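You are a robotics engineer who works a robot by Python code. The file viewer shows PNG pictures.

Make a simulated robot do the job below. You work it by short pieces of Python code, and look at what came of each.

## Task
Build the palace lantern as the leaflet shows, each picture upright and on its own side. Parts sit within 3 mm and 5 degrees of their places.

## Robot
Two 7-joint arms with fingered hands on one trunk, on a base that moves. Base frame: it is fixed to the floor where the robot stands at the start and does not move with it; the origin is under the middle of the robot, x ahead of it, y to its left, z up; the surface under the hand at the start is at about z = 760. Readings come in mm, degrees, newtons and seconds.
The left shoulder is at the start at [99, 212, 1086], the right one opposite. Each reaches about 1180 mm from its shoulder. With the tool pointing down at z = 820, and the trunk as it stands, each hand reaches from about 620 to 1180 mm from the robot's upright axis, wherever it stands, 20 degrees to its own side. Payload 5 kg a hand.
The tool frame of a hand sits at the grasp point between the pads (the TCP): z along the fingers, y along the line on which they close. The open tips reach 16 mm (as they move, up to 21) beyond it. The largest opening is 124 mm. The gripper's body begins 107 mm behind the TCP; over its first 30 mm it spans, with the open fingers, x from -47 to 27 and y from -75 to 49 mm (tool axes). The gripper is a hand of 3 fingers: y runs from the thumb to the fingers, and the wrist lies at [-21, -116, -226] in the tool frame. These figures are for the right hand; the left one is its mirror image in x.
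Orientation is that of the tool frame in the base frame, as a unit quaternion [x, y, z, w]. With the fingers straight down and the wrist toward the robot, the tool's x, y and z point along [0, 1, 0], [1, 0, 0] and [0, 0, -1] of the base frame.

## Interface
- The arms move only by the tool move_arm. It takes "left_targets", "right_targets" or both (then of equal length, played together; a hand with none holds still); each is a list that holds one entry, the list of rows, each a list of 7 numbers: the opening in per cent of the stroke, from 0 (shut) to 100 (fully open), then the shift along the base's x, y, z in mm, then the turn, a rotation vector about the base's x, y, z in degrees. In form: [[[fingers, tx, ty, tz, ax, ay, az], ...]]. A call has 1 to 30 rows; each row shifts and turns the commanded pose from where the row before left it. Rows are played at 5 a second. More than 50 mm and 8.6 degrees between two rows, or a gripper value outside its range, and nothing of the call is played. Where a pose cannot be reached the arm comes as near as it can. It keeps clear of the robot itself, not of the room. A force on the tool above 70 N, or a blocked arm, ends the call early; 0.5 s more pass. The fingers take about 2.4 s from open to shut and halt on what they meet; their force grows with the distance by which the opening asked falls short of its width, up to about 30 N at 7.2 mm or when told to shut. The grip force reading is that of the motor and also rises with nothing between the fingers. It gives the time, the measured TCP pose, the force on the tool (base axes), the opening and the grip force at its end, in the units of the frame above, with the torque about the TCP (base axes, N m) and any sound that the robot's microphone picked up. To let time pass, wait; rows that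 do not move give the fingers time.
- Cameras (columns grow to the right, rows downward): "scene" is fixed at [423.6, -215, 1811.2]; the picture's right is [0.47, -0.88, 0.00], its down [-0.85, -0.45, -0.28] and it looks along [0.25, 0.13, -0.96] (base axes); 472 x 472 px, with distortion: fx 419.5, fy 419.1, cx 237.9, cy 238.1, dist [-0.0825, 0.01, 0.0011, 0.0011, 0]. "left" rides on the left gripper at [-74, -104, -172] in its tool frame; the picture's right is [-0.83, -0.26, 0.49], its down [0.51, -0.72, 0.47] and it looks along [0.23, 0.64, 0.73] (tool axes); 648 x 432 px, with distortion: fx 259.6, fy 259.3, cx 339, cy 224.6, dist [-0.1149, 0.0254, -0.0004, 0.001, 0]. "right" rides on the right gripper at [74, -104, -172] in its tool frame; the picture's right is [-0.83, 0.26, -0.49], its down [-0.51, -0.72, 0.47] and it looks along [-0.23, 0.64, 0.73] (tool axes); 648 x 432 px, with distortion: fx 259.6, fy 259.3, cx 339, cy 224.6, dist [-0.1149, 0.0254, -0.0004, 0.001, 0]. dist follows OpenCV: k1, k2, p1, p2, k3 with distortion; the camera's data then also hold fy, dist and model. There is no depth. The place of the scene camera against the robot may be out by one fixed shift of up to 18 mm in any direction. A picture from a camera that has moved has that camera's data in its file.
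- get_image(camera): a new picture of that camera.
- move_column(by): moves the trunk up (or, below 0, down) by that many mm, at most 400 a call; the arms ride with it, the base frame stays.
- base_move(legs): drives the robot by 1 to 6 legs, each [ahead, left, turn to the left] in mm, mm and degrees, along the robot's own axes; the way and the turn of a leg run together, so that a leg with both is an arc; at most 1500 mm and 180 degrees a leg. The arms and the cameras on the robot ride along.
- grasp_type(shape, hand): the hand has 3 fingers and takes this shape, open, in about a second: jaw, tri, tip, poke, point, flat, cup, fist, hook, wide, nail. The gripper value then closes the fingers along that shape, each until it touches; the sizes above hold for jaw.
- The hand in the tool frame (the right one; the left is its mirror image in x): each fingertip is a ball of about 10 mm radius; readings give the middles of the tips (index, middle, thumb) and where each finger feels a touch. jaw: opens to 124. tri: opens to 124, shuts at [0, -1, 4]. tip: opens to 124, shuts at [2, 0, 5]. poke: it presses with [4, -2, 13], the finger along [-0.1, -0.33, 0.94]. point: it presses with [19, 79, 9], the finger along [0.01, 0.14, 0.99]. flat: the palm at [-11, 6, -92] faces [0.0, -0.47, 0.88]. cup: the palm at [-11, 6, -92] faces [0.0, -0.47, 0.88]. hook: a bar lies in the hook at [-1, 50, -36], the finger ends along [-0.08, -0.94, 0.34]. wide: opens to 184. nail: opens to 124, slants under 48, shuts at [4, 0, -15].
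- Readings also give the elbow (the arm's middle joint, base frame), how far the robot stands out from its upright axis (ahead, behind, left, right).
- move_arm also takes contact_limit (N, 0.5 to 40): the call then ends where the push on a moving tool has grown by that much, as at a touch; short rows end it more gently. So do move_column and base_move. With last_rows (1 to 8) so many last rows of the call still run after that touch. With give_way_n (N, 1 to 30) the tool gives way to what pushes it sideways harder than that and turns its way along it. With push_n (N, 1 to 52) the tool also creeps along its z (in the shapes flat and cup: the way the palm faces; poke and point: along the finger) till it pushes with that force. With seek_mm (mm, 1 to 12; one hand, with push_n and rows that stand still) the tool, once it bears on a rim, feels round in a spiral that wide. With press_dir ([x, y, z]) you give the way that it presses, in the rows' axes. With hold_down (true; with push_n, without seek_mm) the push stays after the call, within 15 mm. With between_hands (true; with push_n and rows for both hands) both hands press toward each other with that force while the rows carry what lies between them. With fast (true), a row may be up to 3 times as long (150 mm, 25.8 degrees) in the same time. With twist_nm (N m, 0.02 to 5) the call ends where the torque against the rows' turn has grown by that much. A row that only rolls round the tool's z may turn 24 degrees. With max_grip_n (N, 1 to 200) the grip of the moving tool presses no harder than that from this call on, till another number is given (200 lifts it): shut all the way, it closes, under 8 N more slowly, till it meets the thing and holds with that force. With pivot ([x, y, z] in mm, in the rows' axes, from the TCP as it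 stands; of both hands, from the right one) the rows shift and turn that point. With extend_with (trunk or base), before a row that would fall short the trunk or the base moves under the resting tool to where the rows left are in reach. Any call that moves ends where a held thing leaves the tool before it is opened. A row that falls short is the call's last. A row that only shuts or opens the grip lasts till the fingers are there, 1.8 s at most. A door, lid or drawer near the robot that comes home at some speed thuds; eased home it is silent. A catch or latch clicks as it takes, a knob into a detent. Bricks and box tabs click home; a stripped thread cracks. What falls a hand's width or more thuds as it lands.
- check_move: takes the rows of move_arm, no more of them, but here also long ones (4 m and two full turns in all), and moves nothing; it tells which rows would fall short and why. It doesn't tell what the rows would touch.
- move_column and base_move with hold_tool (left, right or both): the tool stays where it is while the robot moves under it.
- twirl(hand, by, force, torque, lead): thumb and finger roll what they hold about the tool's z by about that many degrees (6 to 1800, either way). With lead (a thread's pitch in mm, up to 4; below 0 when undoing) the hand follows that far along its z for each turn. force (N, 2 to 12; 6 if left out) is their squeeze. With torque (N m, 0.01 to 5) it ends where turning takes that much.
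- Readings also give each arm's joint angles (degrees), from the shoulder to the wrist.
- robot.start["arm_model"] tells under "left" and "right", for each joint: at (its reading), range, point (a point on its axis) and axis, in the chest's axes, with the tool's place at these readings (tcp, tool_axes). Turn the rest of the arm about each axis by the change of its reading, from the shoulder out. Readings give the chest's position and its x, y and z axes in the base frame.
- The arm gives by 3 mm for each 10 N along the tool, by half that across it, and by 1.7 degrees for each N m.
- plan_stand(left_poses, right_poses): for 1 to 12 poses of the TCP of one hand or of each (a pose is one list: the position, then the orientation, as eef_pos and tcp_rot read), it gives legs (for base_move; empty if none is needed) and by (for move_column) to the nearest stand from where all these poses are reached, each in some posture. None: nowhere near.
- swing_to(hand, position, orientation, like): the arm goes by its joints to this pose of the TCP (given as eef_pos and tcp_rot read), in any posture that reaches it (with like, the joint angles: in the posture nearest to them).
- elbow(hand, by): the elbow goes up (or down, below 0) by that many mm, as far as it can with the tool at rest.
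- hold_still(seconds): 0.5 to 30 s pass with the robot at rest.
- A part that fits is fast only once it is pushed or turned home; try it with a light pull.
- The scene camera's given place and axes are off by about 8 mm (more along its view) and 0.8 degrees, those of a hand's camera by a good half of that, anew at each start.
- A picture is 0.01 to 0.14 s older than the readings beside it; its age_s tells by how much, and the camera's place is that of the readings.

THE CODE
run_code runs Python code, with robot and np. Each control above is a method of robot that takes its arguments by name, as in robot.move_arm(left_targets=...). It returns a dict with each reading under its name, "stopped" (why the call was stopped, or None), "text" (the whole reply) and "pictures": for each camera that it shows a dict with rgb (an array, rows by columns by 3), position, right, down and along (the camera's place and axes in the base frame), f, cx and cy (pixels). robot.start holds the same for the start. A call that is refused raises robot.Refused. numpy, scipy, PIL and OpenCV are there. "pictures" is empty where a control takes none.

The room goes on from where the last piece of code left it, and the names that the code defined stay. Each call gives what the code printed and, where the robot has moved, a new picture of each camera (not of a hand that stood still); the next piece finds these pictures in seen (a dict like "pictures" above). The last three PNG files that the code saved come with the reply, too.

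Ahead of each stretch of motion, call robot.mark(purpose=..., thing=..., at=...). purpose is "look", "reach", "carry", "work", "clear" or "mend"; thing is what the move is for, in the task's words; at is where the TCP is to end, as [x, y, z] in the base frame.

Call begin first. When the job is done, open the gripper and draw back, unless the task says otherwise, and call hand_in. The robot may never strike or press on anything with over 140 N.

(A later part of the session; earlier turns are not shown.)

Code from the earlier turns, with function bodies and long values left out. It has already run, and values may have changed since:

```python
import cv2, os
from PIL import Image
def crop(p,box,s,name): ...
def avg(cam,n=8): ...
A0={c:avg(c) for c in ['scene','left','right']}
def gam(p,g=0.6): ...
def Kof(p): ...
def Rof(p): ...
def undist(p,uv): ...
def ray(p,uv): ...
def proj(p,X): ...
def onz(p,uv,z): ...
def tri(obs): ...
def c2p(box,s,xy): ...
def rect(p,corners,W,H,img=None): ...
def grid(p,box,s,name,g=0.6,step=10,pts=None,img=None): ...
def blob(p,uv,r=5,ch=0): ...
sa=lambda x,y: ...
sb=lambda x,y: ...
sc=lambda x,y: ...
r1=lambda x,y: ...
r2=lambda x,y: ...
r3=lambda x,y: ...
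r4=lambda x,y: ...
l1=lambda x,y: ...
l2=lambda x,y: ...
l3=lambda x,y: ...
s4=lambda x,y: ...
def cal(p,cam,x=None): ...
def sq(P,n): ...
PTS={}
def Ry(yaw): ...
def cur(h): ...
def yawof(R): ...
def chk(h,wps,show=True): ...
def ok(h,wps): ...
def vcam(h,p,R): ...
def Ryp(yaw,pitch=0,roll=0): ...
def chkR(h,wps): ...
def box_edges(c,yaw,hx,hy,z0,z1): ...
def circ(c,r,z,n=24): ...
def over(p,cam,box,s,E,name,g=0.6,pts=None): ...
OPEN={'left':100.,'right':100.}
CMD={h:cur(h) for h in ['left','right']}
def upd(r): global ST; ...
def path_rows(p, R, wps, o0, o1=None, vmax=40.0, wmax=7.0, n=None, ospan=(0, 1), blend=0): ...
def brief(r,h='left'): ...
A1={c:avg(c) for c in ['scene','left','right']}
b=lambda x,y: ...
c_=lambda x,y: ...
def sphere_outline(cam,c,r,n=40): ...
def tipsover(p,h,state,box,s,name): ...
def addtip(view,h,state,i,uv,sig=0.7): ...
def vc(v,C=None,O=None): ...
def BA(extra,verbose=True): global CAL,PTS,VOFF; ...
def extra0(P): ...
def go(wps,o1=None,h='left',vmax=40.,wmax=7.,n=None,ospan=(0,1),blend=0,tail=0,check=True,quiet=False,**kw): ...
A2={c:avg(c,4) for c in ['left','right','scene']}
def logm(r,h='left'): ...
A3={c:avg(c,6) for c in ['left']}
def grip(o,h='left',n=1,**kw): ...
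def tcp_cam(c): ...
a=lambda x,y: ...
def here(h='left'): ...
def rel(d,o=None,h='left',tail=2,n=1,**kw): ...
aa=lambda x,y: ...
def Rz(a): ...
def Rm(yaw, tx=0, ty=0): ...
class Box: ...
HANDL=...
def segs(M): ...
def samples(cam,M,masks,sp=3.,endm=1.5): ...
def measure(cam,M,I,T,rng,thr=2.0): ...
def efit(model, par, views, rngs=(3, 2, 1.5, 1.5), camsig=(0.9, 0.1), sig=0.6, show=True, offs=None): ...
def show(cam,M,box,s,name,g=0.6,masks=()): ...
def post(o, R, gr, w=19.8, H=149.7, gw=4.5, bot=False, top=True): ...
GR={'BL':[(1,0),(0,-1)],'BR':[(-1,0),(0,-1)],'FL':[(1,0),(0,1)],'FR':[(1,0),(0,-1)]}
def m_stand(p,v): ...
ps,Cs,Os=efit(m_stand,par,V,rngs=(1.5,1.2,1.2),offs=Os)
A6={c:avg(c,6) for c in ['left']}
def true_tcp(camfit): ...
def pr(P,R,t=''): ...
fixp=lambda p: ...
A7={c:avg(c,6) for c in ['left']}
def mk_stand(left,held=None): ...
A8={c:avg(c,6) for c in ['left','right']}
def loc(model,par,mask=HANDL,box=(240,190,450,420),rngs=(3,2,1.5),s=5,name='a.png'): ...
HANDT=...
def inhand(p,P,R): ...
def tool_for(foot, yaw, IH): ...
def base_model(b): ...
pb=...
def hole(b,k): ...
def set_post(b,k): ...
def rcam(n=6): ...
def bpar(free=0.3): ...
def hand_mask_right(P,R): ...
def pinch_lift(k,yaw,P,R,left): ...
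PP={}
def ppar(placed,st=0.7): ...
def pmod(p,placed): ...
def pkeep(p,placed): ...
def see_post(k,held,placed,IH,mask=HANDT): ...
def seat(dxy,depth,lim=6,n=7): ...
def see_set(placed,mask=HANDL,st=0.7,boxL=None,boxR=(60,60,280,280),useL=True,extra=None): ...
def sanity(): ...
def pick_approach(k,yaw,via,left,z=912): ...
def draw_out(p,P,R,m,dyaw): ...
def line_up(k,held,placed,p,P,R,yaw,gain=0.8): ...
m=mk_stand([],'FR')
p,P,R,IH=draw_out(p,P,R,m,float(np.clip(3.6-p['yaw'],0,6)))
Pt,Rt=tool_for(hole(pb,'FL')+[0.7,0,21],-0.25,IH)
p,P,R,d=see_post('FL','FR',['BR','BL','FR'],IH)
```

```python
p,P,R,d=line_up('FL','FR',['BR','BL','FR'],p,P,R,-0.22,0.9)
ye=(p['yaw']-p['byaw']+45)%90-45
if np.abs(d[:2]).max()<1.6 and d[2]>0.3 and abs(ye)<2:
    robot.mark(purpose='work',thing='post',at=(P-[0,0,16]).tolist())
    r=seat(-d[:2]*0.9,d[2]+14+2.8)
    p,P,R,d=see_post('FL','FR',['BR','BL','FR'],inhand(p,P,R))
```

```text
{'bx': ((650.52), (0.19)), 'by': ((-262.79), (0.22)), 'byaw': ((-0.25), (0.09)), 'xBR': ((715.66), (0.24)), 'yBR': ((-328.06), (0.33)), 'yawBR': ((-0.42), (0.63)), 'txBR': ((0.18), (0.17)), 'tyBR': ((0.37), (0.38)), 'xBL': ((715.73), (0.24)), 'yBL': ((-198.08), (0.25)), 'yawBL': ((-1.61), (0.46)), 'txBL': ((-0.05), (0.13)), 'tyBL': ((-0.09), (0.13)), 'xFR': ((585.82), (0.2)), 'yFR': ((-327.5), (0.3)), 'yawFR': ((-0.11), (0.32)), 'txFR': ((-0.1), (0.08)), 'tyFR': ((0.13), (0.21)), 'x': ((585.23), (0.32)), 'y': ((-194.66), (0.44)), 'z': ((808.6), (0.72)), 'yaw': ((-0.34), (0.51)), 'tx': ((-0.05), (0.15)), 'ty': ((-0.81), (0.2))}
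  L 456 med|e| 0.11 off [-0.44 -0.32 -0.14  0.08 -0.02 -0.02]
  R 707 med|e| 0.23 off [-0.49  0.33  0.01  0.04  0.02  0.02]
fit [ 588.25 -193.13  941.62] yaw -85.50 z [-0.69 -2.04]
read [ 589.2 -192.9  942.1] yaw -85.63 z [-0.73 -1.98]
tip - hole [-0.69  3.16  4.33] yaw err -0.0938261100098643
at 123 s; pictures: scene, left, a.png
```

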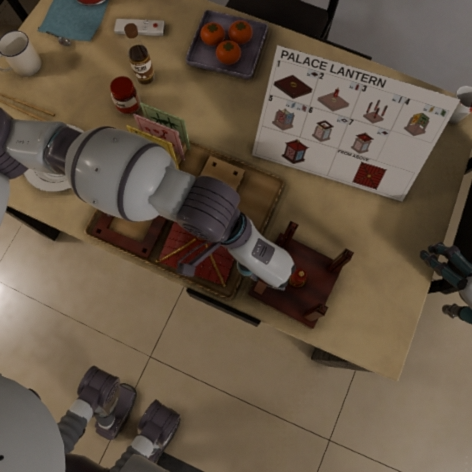

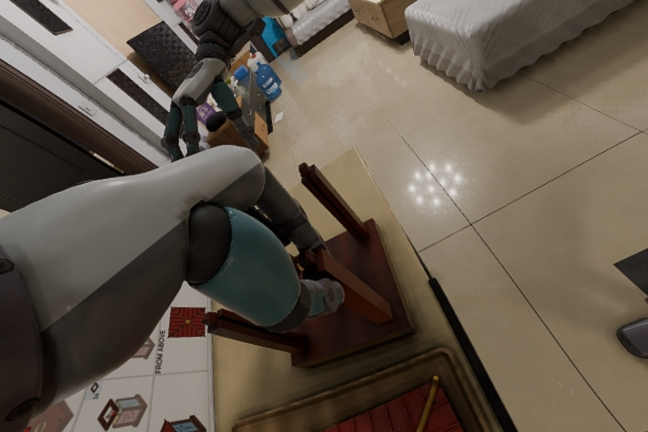

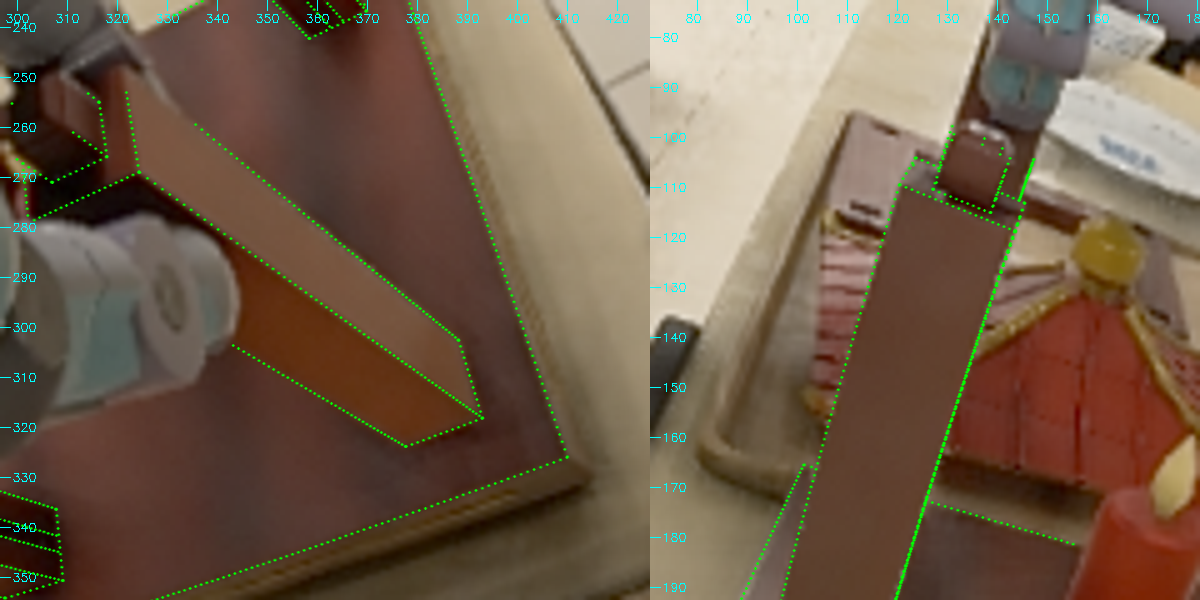

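```python
p,P,R,d=line_up('FL','FR',['BR','BL','FR'],p,P,R,-0.22,0.8)
ye=(p['yaw']-p['byaw']+45)%90-45
if np.abs(d[:2]).max()<1.7 and d[2]>0.2 and abs(ye)<2:
    robot.mark(purpose='work',thing='post',at=(P-[0,0,16]).tolist())
    r=seat(-d[:2]*0.8,d[2]+14+2.8)
    p,P,R,d=see_post('FL','FR',['BR','BL','FR'],inhand(p,P,R))
```

```text
{'bx': ((650.58), (0.19)), 'by': ((-262.98), (0.22)), 'byaw': ((-0.24), (0.09)), 'xBR': ((715.65), (0.24)), 'yBR': ((-328.04), (0.33)), 'yawBR': ((-0.47), (0.64)), 'txBR': ((0.19), (0.17)), 'tyBR': ((0.39), (0.38)), 'xBL': ((715.67), (0.24)), 'yBL': ((-198.0), (0.25)), 'yawBL': ((-1.59), (0.44)), 'txBL': ((-0.0), (0.12)), 'tyBL': ((-0.14), (0.13)), 'xFR': ((585.83), (0.2)), 'yFR': ((-327.58), (0.3)), 'yawFR': ((-0.1), (0.32)), 'txFR': ((-0.09), (0.08)), 'tyFR': ((-0.02), (0.21)), 'x': ((586.09), (0.32)), 'y': ((-197.41), (0.44)), 'z': ((806.02), (0.71)), 'yaw': ((-0.73), (0.51)), 'tx': ((-0.14), (0.15)), 'ty': ((-0.04), (0.2))}
  L 478 med|e| 0.12 off [-0.02  0.56  0.25  0.01  0.03 -0.03]
  R 713 med|e| 0.22 off [-0.68  0.09  0.3   0.03  0.02 -0.  ]
fit [ 588.76 -193.98  939.04] yaw -85.47 z [-0.68 -3.04]
read [ 589.6 -194.1  938.9] yaw -85.50 z [-0.8 -2.9]
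tip - hole [0.17 0.43 1.75] yaw err -0.4907731885989719
left t 125.8 stop: None pos [ 590.2 -194.3  924.4] yaw -85.39 zaxis [-0.68 -3.12] F [0.0, 0.0, 3.8] T [0.0, 0.01, 0.01] w 14.4 g 16.4
    left_mean force : [0.33, 0.45, 3.62]
    left_touch : [[-3.4, 8.8, 3.9], None, [-2.3, -7.2, 2.9]]
    right_mean force : [-0.12, -0.17, 0.04]
    left joints allow a turn about the tool's z of : [170.0, -190.0]
    tips [[-2.6, 15.4, 4.8], [11.9, -2.5, -70.5], [-1.7, -15.0, 3.2]] elbow [549.5, 370.1, 1088.2] J [125.8, 23.6, -82.6, 111.2, 91.5, -57.0, 2.8]
{'bx': ((650.54), (0.19)), 'by': ((-262.87), (0.22)), 'byaw': ((-0.21), (0.09)), 'xBR': ((715.59), (0.25)), 'yBR': ((-328.01), (0.33)), 'yawBR': ((0.01), (0.68)), 'txBR': ((0.27), (0.17)), 'tyBR': ((0.46), (0.38)), 'xBL': ((715.68), (0.24)), 'yBL': ((-197.89), (0.25)), 'yawBL': ((-1.63), (0.42)), 'txBL': ((-0.0), (0.13)), 'tyBL': ((-0.16), (0.12)), 'xFR': ((585.95), (0.2)), 'yFR': ((-327.69), (0.3)), 'yawFR': ((-0.29), (0.32)), 'txFR': ((0.0), (0.08)), 'tyFR': ((-0.08), (0.21)), 'x': ((585.99), (0.98)), 'y': ((-197.4), (1.38)), 'z': ((789.35), (1.47)), 'yaw': ((-1.12), (0.6)), 'tx': ((0.21), (0.46)), 'ty': ((-0.56), (0.61))}
  L 468 med|e| 0.12 off [-0.28 -0.92  0.18  0.12  0.    0.01]
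  R 688 med|e| 0.25 off [-0.9   0.01  0.42  0.04  0.02  0.  ]
fit [ 588.94 -194.38  923.35] yaw -85.49 z [-0.79 -3.1 ]
read [ 590.2 -194.3  924.4] yaw -85.39 z [-0.68 -3.12]
tip - hole [  0.04   0.48 -14.92] yaw err -0.908882415759031
at 126 s; pictures: scene, left, a.png
```

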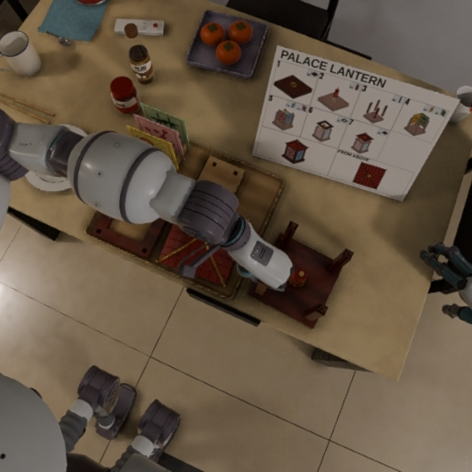

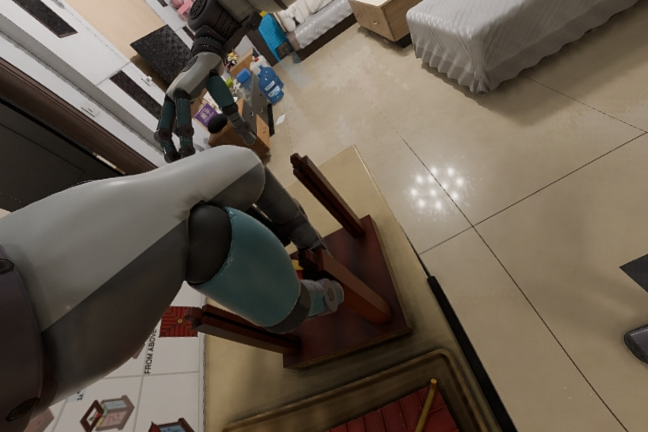

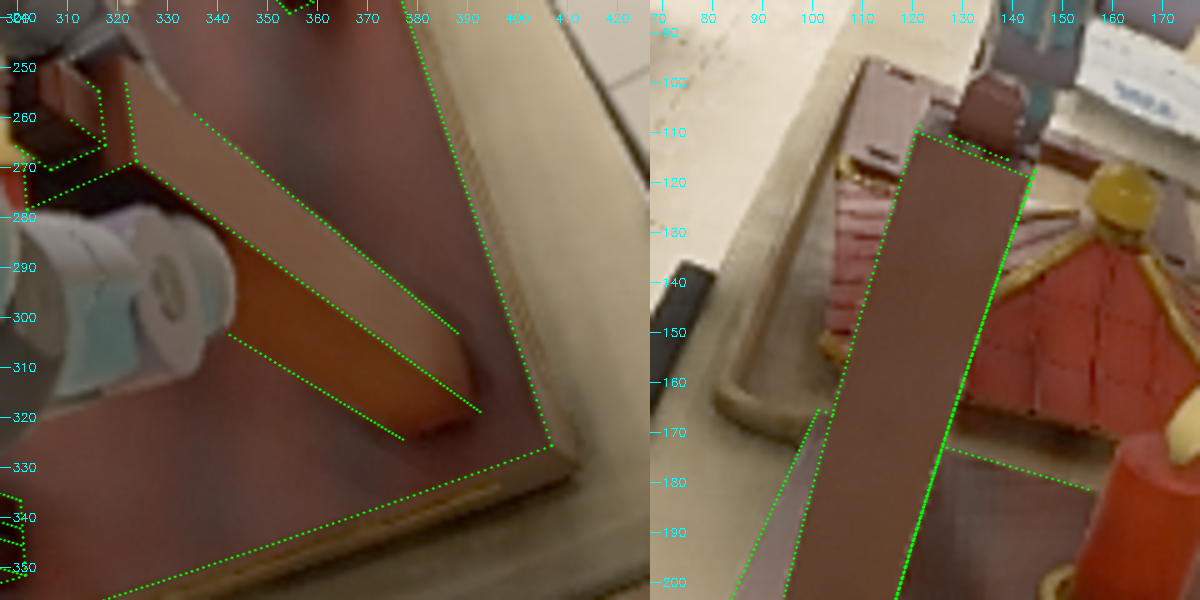

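```python
robot.mark(purpose='clear',thing='post',at=[589,-194,985])
PP['FL']=dict(x=585.95,y=-197.6,yaw=-1,tx=0,ty=0)
r=grip(28,n=2)
ALL=['BR','BL','FR','FL']
p,P,R=see_set(ALL); P_now,R_now=P,R
PK={'blue':('bTL','bTR'),'yellow':('yTL','yTR'),'pink':('pTL','pTR'),'green':('gTL','gTR')}
def m_rack(p,v,which=PK):
    M=[]
    for k in which:
        M.append(Box([p['x'+k],p['y'+k],p['zt']],Rm(p['yaw'+k],p['tx'+k],0),[-p['t']/2,-p['W']/2,-p['H']],[p['t']/2,p['W']/2,0]))
    c=np.array([(p['xblue']+p['xgreen'])/2,(p['yblue']+p['ygreen'])/2,768]); M.append(Box(c,Rz(3.6),[-66,-52,0],[66,52,36],use=False))
    if v!='x':
        for k in GR: M+=[Box([ps['x'+k],ps['y'+k],ps['zt']],Rm(ps['yaw'+k]),[-9.9,-9.9,-149.7],[9.9,9.9,0],use=v not in('L7',) or k!='BR')]
    return M
par={'zt':(915.4,2),'W':(118.8,1),'t':(3,.7),'H':(147,2)}
for k,(a_,b_) in PK.items():
    c=(PTS[a_]+PTS[b_])/2; par.update({'x'+k:(c[0]+0.5,2),'y'+k:(c[1],2),'yaw'+k:(3.6,1),'tx'+k:(0,1)})
Vr={'L0':('left',A0['left'],[]),'L1':('left',A1['left'],[HANDL]),'L2':('left',A2['left'],[HANDL]),'L3':('left',A3['left'],[HANDL]),'L6':('left',A6['left'],[HANDL]),'L7':('left',A7['left'],[HANDL]),'R1':('right',A1['right'],[])}
pk,Ck,Ok=efit(m_rack,par,Vr,rngs=(2.5,2,1.5,1.2))
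a=show(Ck['L0'],m_rack(pk,'L0'),(405,165,570,325),5,'c.png'); b=show(Ck['L6'],m_rack(pk,'L6'),(170,300,335,432),5,'c.png',masks=[HANDL]); Image.fromarray(np.vstack([a,b])).save('c.png')
```

```text
left t 127.8 stop: None pos [ 590.1 -194.3  924.4] yaw -85.62 zaxis [-0.81 -2.9 ] F [0.2, -0.1, -0.8] T [0.01, -0.02, 0.03] w 36.8 g 0.1
    left_mean force : [0.11, -0.03, 0.34]
    right_mean force : [0.15, 0.27, -0.29]
    left joints allow a turn about the tool's z of : [170.0, -180.0]
    tips [[-0.4, 26.5, 5.6], [12.2, -5.0, -57.7], [-0.3, -28.3, 3.1]] elbow [552.5, 369.4, 1088.1] J [125.9, 23.6, -82.6, 111.2, 91.5, -57.1, 2.8]
{'bx': ((650.54), (0.18)), 'by': ((-262.79), (0.22)), 'byaw': ((-0.22), (0.09)), 'xBR': ((715.61), (0.24)), 'yBR': ((-327.99), (0.33)), 'yawBR': ((-0.23), (0.64)), 'txBR': ((0.29), (0.17)), 'tyBR': ((0.53), (0.38)), 'xBL': ((715.69), (0.25)), 'yBL': ((-197.87), (0.3)), 'yawBL': ((-1.74), (0.55)), 'txBL': ((-0.03), (0.13)), 'tyBL': ((-0.18), (0.17)), 'xFR': ((585.76), (0.19)), 'yFR': ((-327.65), (0.3)), 'yawFR': ((-0.12), (0.31)), 'txFR': ((0.02), (0.08)), 'tyFR': ((0.08), (0.21)), 'xFL': ((586.15), (0.26)), 'yFL': ((-197.72), (0.29)), 'yawFL': ((-0.89), (0.57)), 'txFL': ((0.04), (0.16)), 'tyFL': ((-0.06), (0.18))}
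  R 683 med|e| 0.22 off [-0.42  0.05  0.37  0.04 -0.02 -0.  ]
  L 369 med|e| 0.11 off [-0.11 -0.93  0.25  0.12 -0.    0.03]
fit [ 588.8  -194.35  923.15] yaw -85.51 z [-0.78 -3.  ]
{'zt': ((916.08), (0.18)), 'W': ((119.31), (0.19)), 't': ((2.45), (0.04)), 'H': ((147.87), (0.88)), 'xblue': ((738.18), (0.09)), 'yblue': ((196.99), (0.18)), 'yawblue': ((3.57), (0.05)), 'txblue': ((0.09), (0.05)), 'xyellow': ((772.16), (0.1)), 'yyellow': ((199.13), (0.2)), 'yawyellow': ((3.5), (0.06)), 'txyellow': ((0.04), (0.08)), 'xpink': ((806.16), (0.13)), 'ypink': ((201.44), (0.21)), 'yawpink': ((3.5), (0.07)), 'txpink': ((0.09), (0.08)), 'xgreen': ((840.08), (0.17)), 'ygreen': ((203.29), (0.22)), 'yawgreen': ((3.67), (0.11)), 'txgreen': ((-0.09), (0.17))}
  L0 759 med|e| 0.14 off [-0.82  0.44 -0.34  0.12  0.   -0.06]
  L1 544 med|e| 0.20 off [ 0.45 -0.42 -0.27  0.08  0.01 -0.13]
  L2 670 med|e| 0.19 off [-0.55  0.23 -0.13  0.1   0.06  0.08]
  L3 736 med|e| 0.12 off [ 0.8   1.18 -0.44  0.13  0.07 -0.06]
  L6 567 med|e| 0.17 off [-0.93  1.25  0.04 -0.02 -0.02  0.07]
  L7 556 med|e| 0.18 off [-0.49 -0.07  0.32  0.04 -0.03  0.04]
  R1 311 med|e| 0.20 off [ 1.06  0.38  0.18  0.03  0.05 -0.08]
at 128 s; pictures: scene, left, a.png, b.png, c.png
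```

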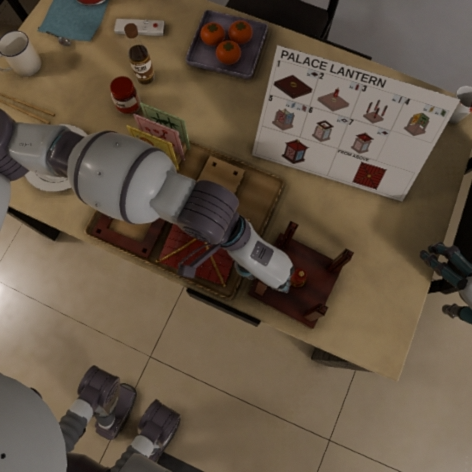

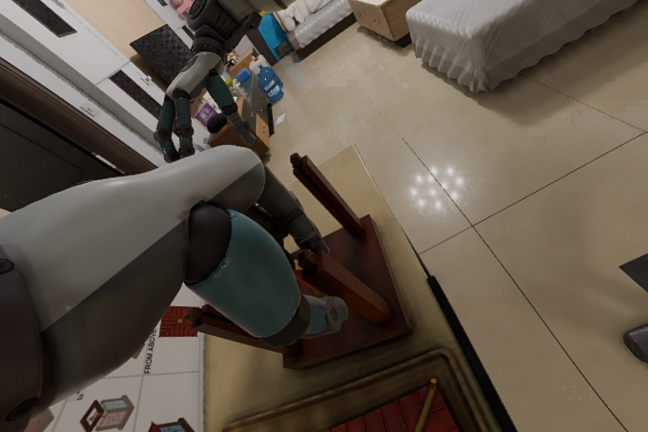

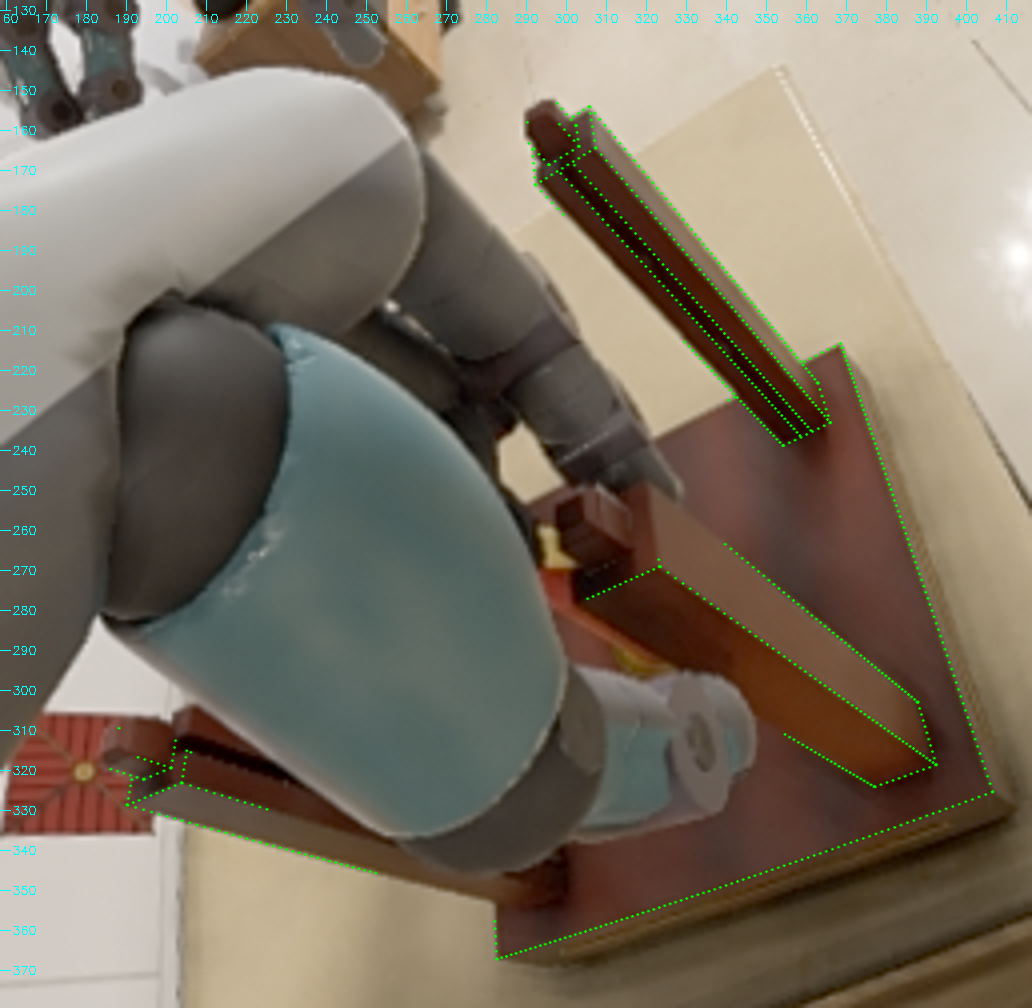

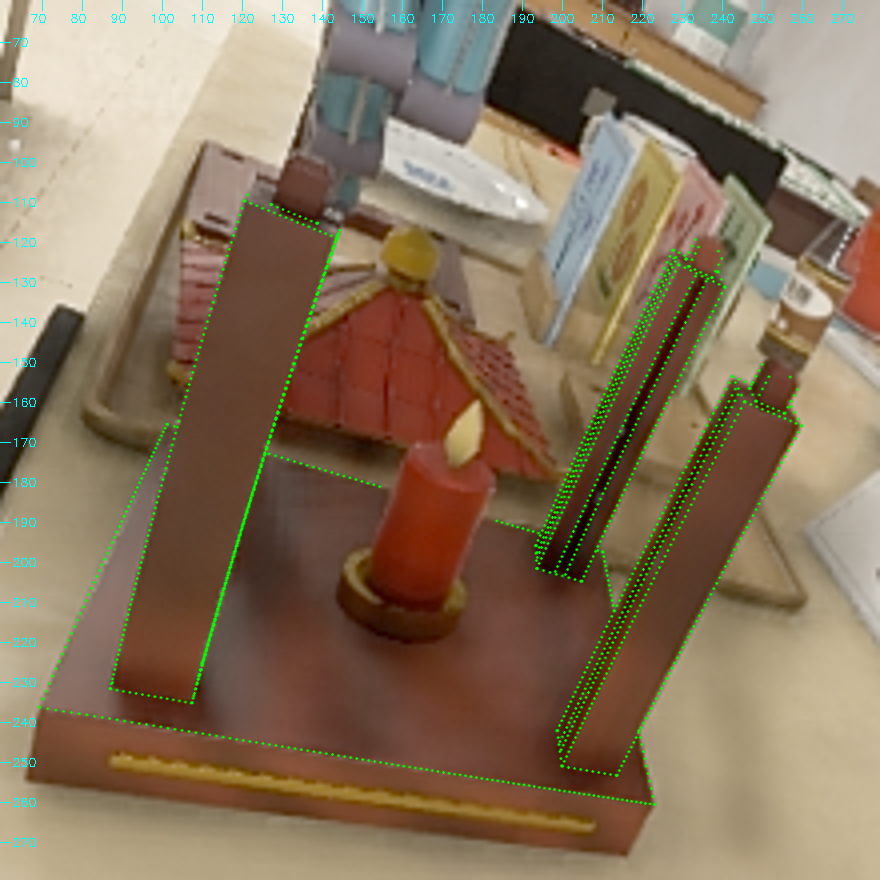

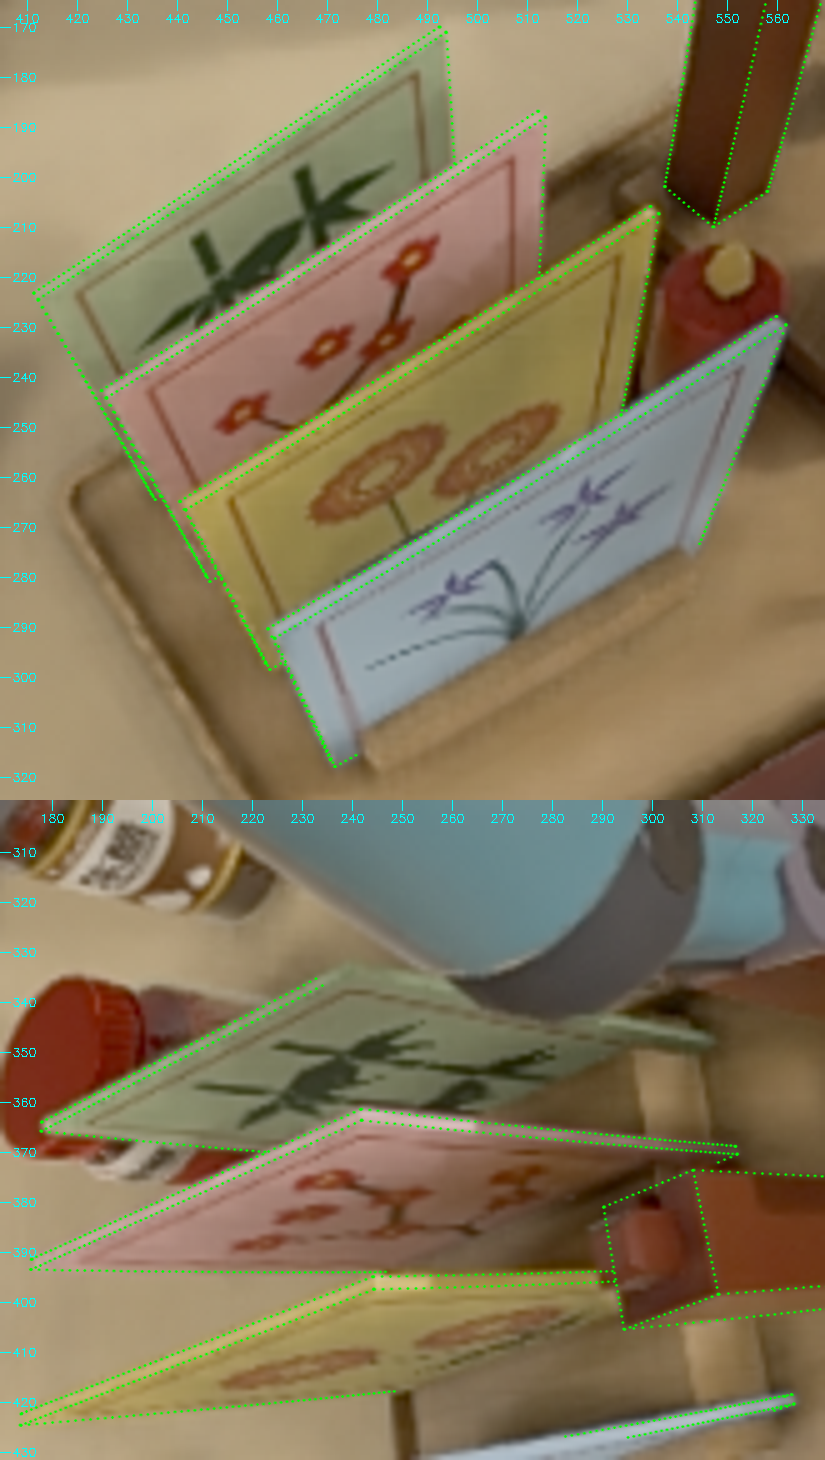

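```python
Lc8=cal(A8['left'],'left'); P8,R8=tcp_cam(A8['left'])
def onx(cam,P,R,uv,x):
    o=R.inv().apply(cam['position']-P); d=R.inv().apply(ray(cam,uv)[0]); return o+d*(x-o[0])/d[0]
print('closed tri DIP',onx(Lc8,P8,R8,c2p((270,220),5,(314,120)),-23.3),'thIP',onx(Lc8,P8,R8,c2p((270,220),5,(285,312)),-12.3))
Lc6=cal(A6['left'],'left'); P6,R6=tcp_cam(A6['left'])
print('34 tri DIP',onx(Lc6,P6,R6,c2p((270,220),5,(295,15)),-24),'thIP',onx(Lc6,P6,R6,c2p((270,220),5,(320,458)),-12.3))
def panel_rect(cam,k,s=4):
    R=Rm(pk['yaw'+k]); o=np.array([pk['x'+k],pk['y'+k],pk['zt']]); yy,zz=np.meshgrid(np.linspace(60,-60,120*s),np.linspace(0,-148,148*s))
    X=o+np.c_[np.full(yy.size,-1.3),yy.ravel(),zz.ravel()]@R.T; uv=proj(cam,X).reshape(*yy.shape,2).astype(np.float32)
    return cv2.remap(gam(cam),uv[...,0],uv[...,1],cv2.INTER_CUBIC)
Image.fromarray(np.vstack([np.hstack([panel_rect(Ck[v],k,3) for k in PK]) for v in ['L6','L7']])).save('a.png')
c=c2p((135,0),4.5,[[245,-8],[1124,517],[832,1022],[42,682]]); big=rect(A0['right'],c,3000,2100)
c=c2p((245,35),5,[[162,50],[1075,322],[787,832],[36,598]]); big2=rect(A0['scene'],c,3000,2100)
Image.fromarray(np.hstack([big[200:850,2300:2960],big2[200:850,2300:2960]])).save('b.png')
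grid(A6['left'],(500,0,600,70),10,'c.png');
```

```text
closed tri DIP [-23.3   12.43 -13.11] thIP [-12.3  -18.04 -18.21]
34 tri DIP [-24.    37.59  -8.21] thIP [-12.3  -40.49 -19.85]
at 128 s; pictures: a.png, b.png, c.png
```

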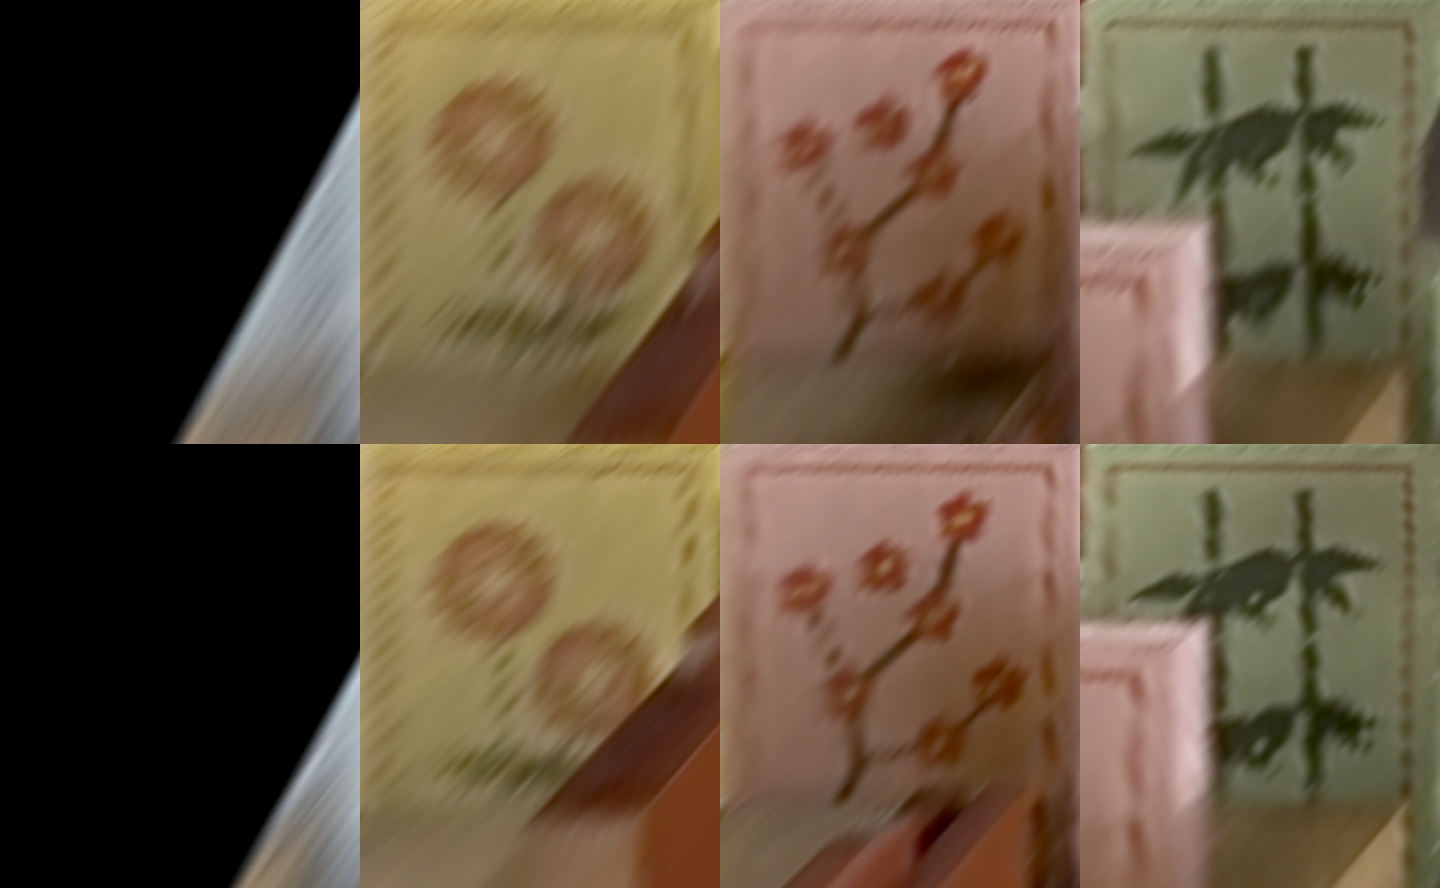

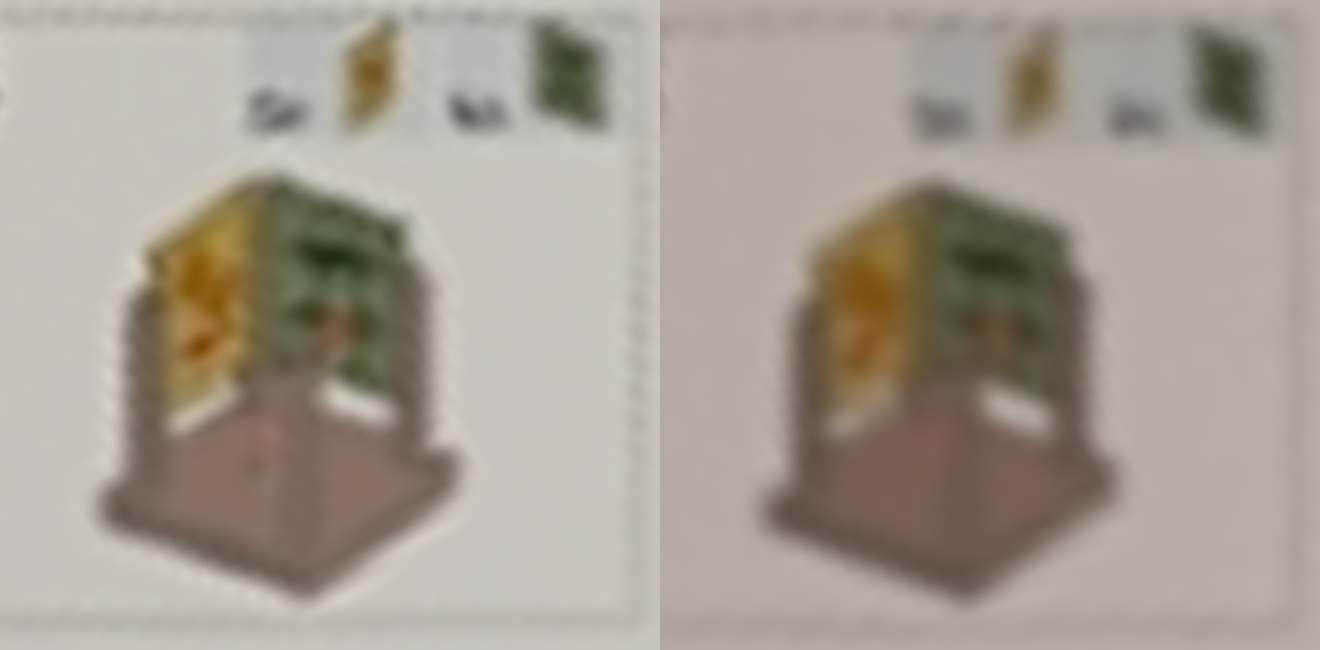

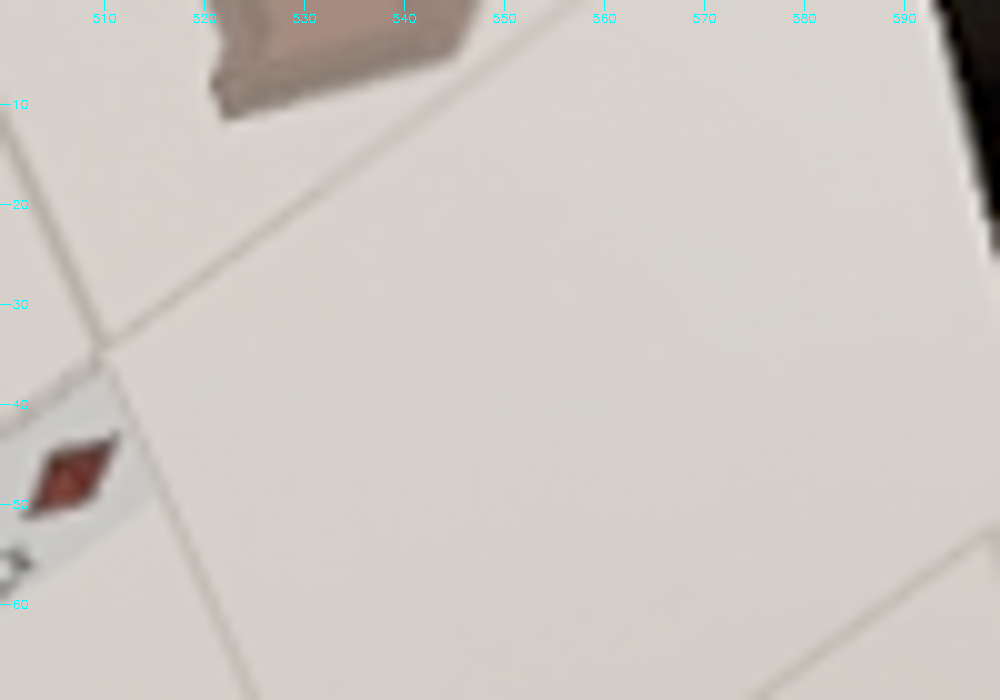

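```python
def Rw(a): return Ry(a)
CMD['left']=(P_now+[1,0,0],R_now)
r=go([(P_now+[1,0,62],R_now)],vmax=22,quiet=True); print(sanity())
r=upd(robot.grasp_type(shape='tri',hand='left')); OPEN['left']=100
def pc(k): return np.array([pk['x'+k],pk['y'+k],pk['zt']])
t=pc('yellow')+[0,0,22]
robot.mark(purpose='reach',thing='yellow panel',at=(pc('yellow')-[0,0,7]).tolist())
print(chkR('left',[((680,0,1000),Ry(-130)),(t+[0,0,40],Ry(-176.5)),(t-[0,0,30],Ry(-176.5)),(t+[0,0,170],Ry(-176.5)),((700,-50,1110),Ry(-120)),((650,-198,1110),Ry(-90)),((650,-198,930),Ry(-90))]))
r=go([((680,0,1000),Ry(-130)),(t+[0,0,45],Ry(-176.5)),(t,Ry(-176.5))],o1=8,ospan=(0,0.7),blend=0.7,tail=2); print(sanity())
mr=lambda which:(lambda p,v:m_rack(pk,'x',which))
_,P,R,LY,Cm=loc(mr(list(PK)),{'d':(0,0.01)},box=(200,180,520,432),s=4)
```

```text
[-1.38  0.13 -1.72]
every row is in reach
left fingertips at the last pose, as now bent (base frame): [[639.0, -269.0, 926.0], [664.0, -265.0, 926.0], [650.0, -126.0, 928.0]]
left t 134.2 stop: None pos [772.6 197.8 937.9] yaw -176.44 zaxis [-0.08 -0.08] F [0.5, 0.4, -0.2] T [0.01, 0.0, 0.0] w 9.4 g 0.1
    left_mean force : [0.09, 0.19, -0.31]
    right_mean force : [0.06, -0.43, -0.23]
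    left joints allow a turn about the tool's z of : [40.0, -310.0]
    tips [[-12.9, 15.6, 5.1], [12.8, 14.6, 5.3], [-0.2, -15.6, 4.4]] elbow [516.5, 422.1, 1195.0] J [142.8, 30.0, -109.6, 70.3, 132.3, -112.2, -135.5]
    cmd [772.16 199.13 938.08] mount [ -73.89 -104.66 -171.55]
[ 1.03 -0.46 -0.85]
{}
  L 383 med|e| 0.17 off [-1.84  0.35 -0.13  0.22  0.14 -0.16]
fit [773.18 198.67 937.29] yaw -176.42 z [-0.07  0.24]
cam [773.78 199.53 936.55] yaw -176.36 z [ 0.1  -0.01]
read [772.6 197.8 937.9] yaw -176.44 z [-0.08 -0.08]
at 134 s; pictures: scene, left, a.png
```

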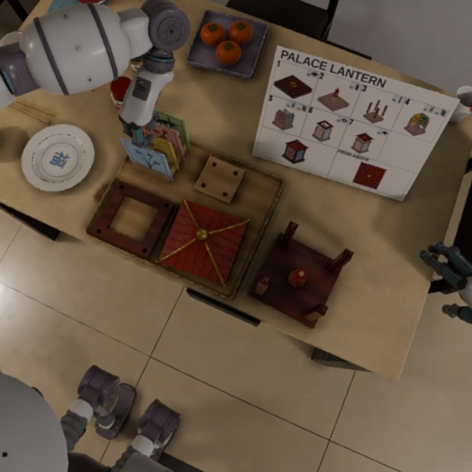

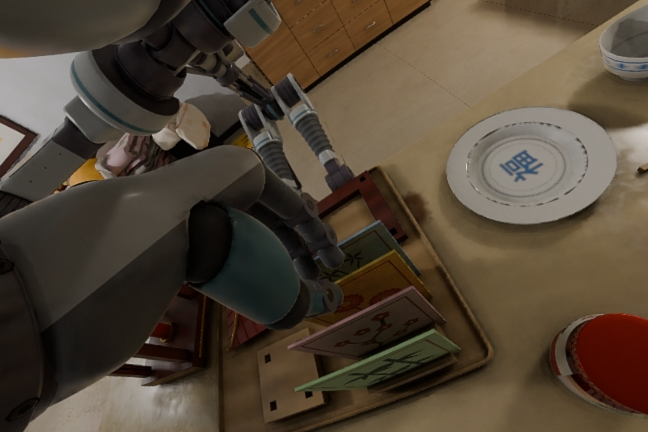

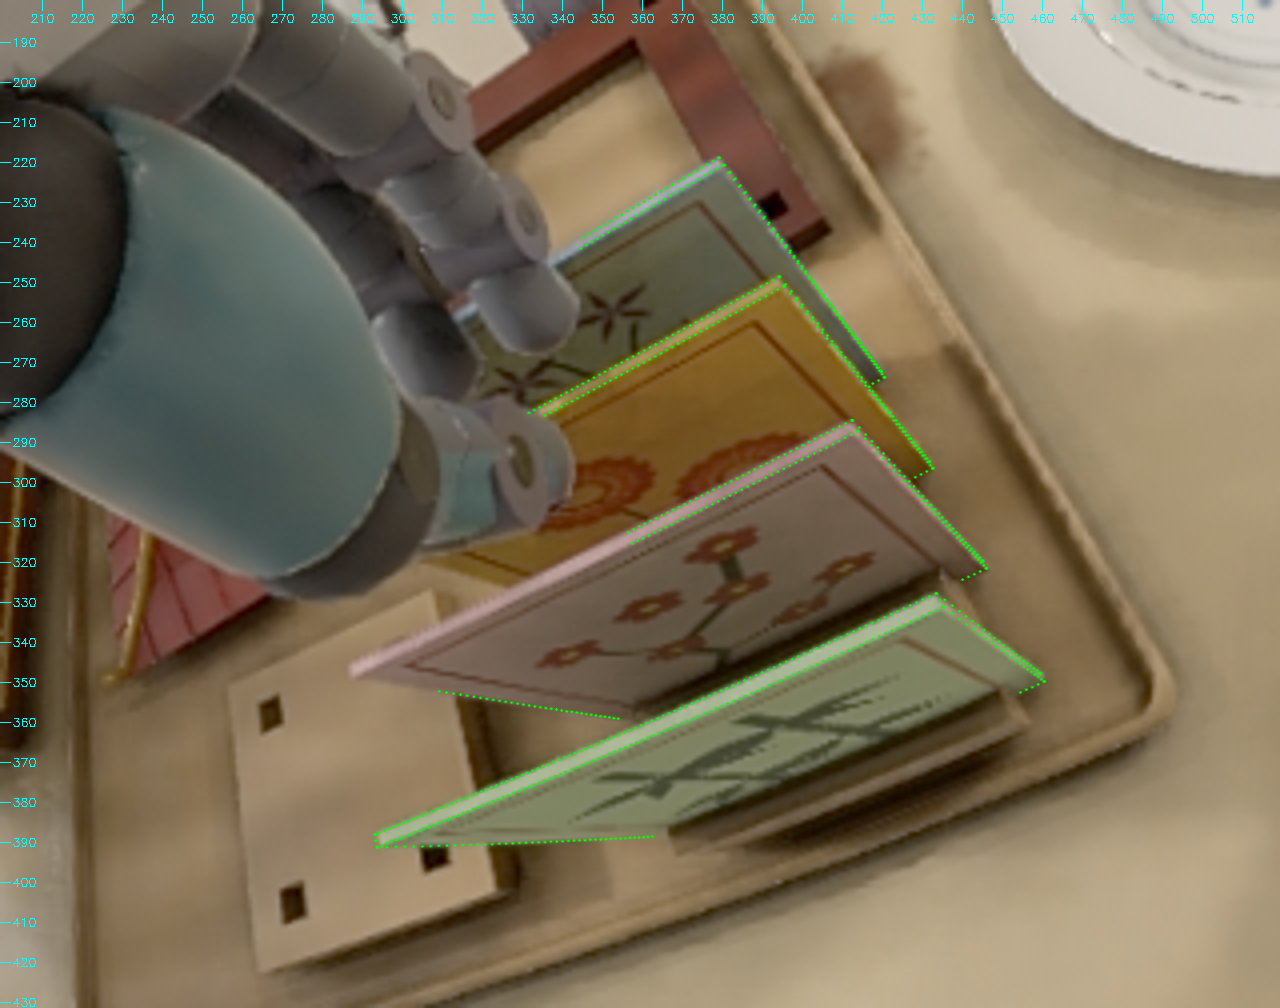

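```python
CMD['left']=(P,Ry(-176.45))
t=pc('yellow')+[-0.1,0,0]
r=go([(t+[0,0,16],Ry(-176.45)),(t+[0,0,-7],Ry(-176.45))],vmax=6,contact_limit=2.5,tail=1)
def mk_rack(which,free):
    def m(p,v):
        q={**pk,**p}; M=[]
        for k in which:
            Q=Rm(q['yaw'+k],0,0)@Rm(0,q['tx'+k],q.get('ty'+k,0)); f=np.array([q['x'+k],q['y'+k],q.get('z'+k,768.2)])
            M.append(Box(f,Q,[-1.25,-59.6,0],[1.25,59.6,147.9]))
        c=np.array([(pk['xblue']+pk['xgreen'])/2,(pk['yblue']+pk['ygreen'])/2,768]); M.append(Box(c,Rz(3.6),[-62,-50,0],[62,50,28],use=False))
        return M
    par={}
    for k in free: par.update({'tx'+k:(0,2),'x'+k:(pk['x'+k],0.5)})
    return m,par
m,par=mk_rack(list(PK),['yellow'])
p,P,R,L,Cm=loc(m,par,box=(240,170,500,432),s=4)
```

```text
left t 135.8 stop: stopped in row 5 (left hand): the force on the tool changed by as much as was asked; the commanded pose now lies on the row's line, as far along as the tool got pos [771.3 200.1 922.1] yaw -176.44 zaxis [-0.16 -0.17] F [-0.5, 0.9, 0.6] T [-0.05, 0.05, -0.01] w 9.4 g 0.0
    left_touch : [None, [12.5, 32.9, 5.4], None]
    left joints allow a turn about the tool's z of : [40.0, -140.0]
    stopped in row 5 (left hand) : the force on the tool changed by as much as was asked; the commanded pose now lies on the row's line, as far along as the tool got
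    tips [[-12.9, 15.6, 5.1], [12.7, 14.9, 5.1], [-0.2, -15.6, 4.4]] elbow [517.7, 426.0, 1182.3] J [141.5, 30.5, -109.1, 70.9, 131.2, -111.6, -135.5]
    cmd [771.3 200.1 922.1] mount [ -74.11 -103.44 -171.71]
{'txyellow': ((0.16), (0.18)), 'xyellow': ((772.25), (0.44))}
  L 411 med|e| 0.21 off [-1.35  1.12  0.87  0.05  0.2  -0.1 ]
fit [771.13 200.6  920.19] yaw -176.31 z [-0.05  0.12]
cam [771.12 201.78 921.06] yaw -176.27 z [-0.07 -0.1 ]
read [771.3 200.1 922.1] yaw -176.44 z [-0.16 -0.17]
at 136 s; pictures: scene, left, a.png
```

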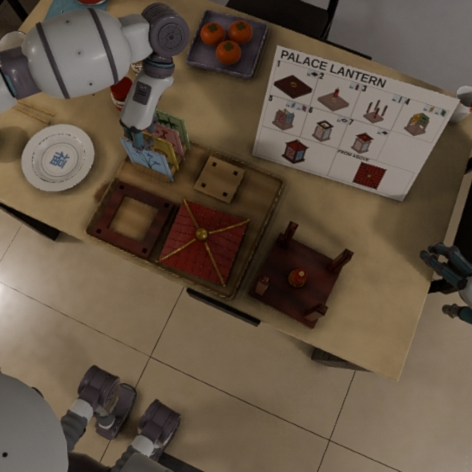

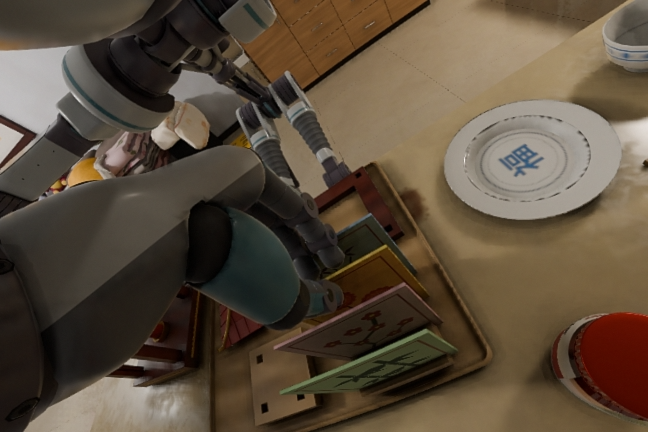

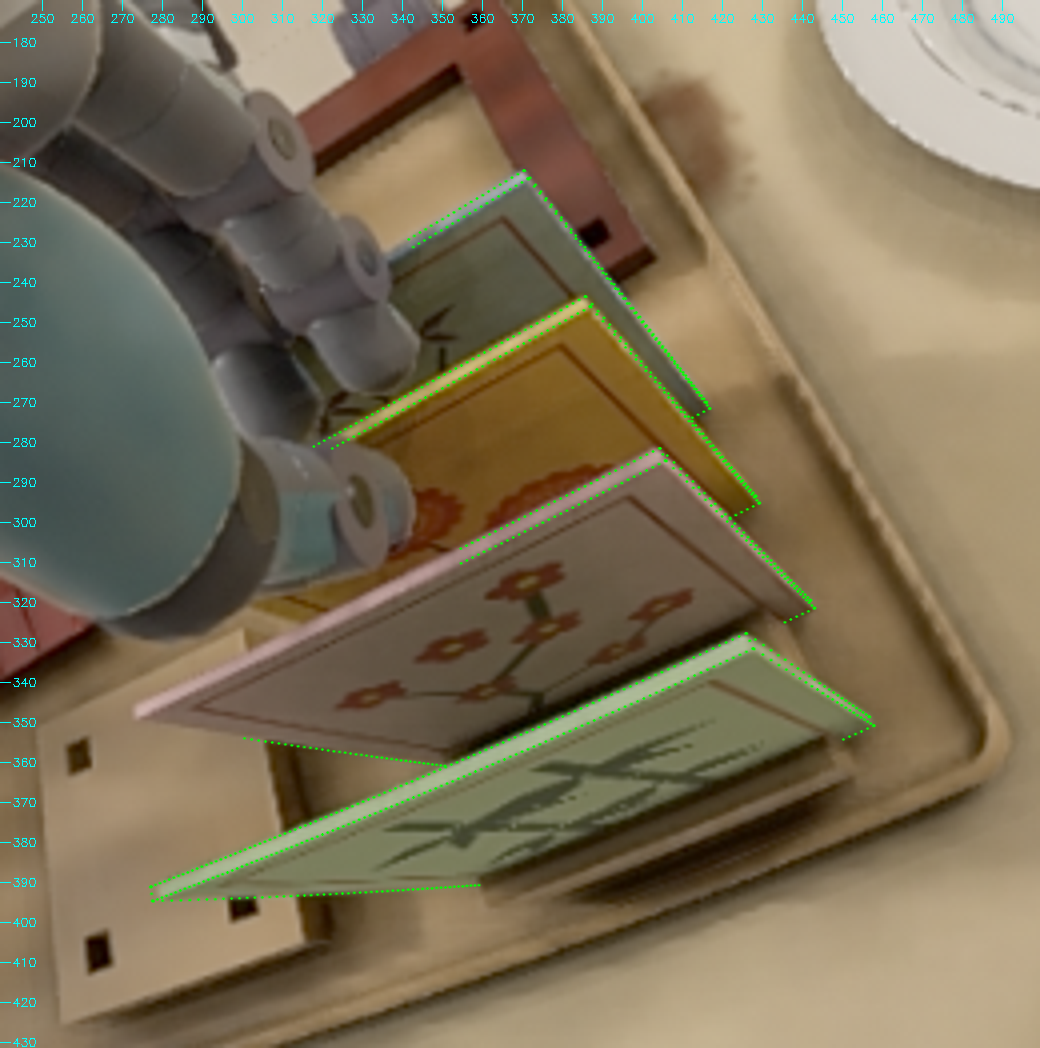

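```python
robot.mark(purpose='mend',thing='yellow panel',at=(pc('yellow')-[0,0,7]).tolist())
CMD['left']=(P,Ry(-176.35))
Rg=Ry(-168); t=pc('yellow')-Rg.apply([-1.5,0,0])
r=go([(P+[0,0,10],Ry(-176.35)),(t+[0,0,27],Rg)],vmax=10,wmax=4,quiet=True)
r=upd(robot.grasp_type(shape='tip',hand='left')); OPEN['left']=100
r=grip(8,n=2)
m,par=mk_rack(list(PK),list(PK))
p,P,R,L,Cm=loc(m,{k:(v[0],v[1]/2) for k,v in par.items()},box=(240,170,500,432),s=4)
print('yellow top in tool',R.inv().apply(pc('yellow')-P))
```

```text
left t 141.2 stop: None pos [772. 196. 944.] yaw -168.30 zaxis [0.06 0.25] F [-0.6, -0.3, 0.2] T [0.01, 0.02, 0.02] w 10.9 g 0.1
    left_mean force : [0.21, 0.07, -0.11]
    right_mean force : [0.05, 0.02, -0.09]
    left joints allow a turn about the tool's z of : [40.0, -300.0]
    tips [[-2.7, 11.9, 3.7], [13.0, -4.6, -57.7], [-0.3, -13.1, 2.5]] elbow [512.1, 428.3, 1193.5] J [142.8, 31.2, -108.7, 70.1, 134.8, -110.1, -128.2]
{'txblue': ((-0.25), (0.23)), 'xblue': ((738.29), (0.24)), 'txyellow': ((-0.27), (0.2)), 'xyellow': ((772.18), (0.24)), 'txpink': ((-0.23), (0.15)), 'xpink': ((806.11), (0.21)), 'txgreen': ((-0.13), (0.13)), 'xgreen': ((840.0), (0.21))}
  L 370 med|e| 0.14 off [-1.56 -0.25 -0.24  0.08  0.1  -0.13]
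fit [772.42 197.97 945.09] yaw -168.25 z [0.   0.28]
cam [772.82 198.69 944.2 ] yaw -168.26 z [0.08 0.11]
read [772. 196. 944.] yaw -168.30 z [0.06 0.25]
yellow top in tool [-1.05  0.05 29.02]
at 141 s; pictures: scene, left, a.png
```

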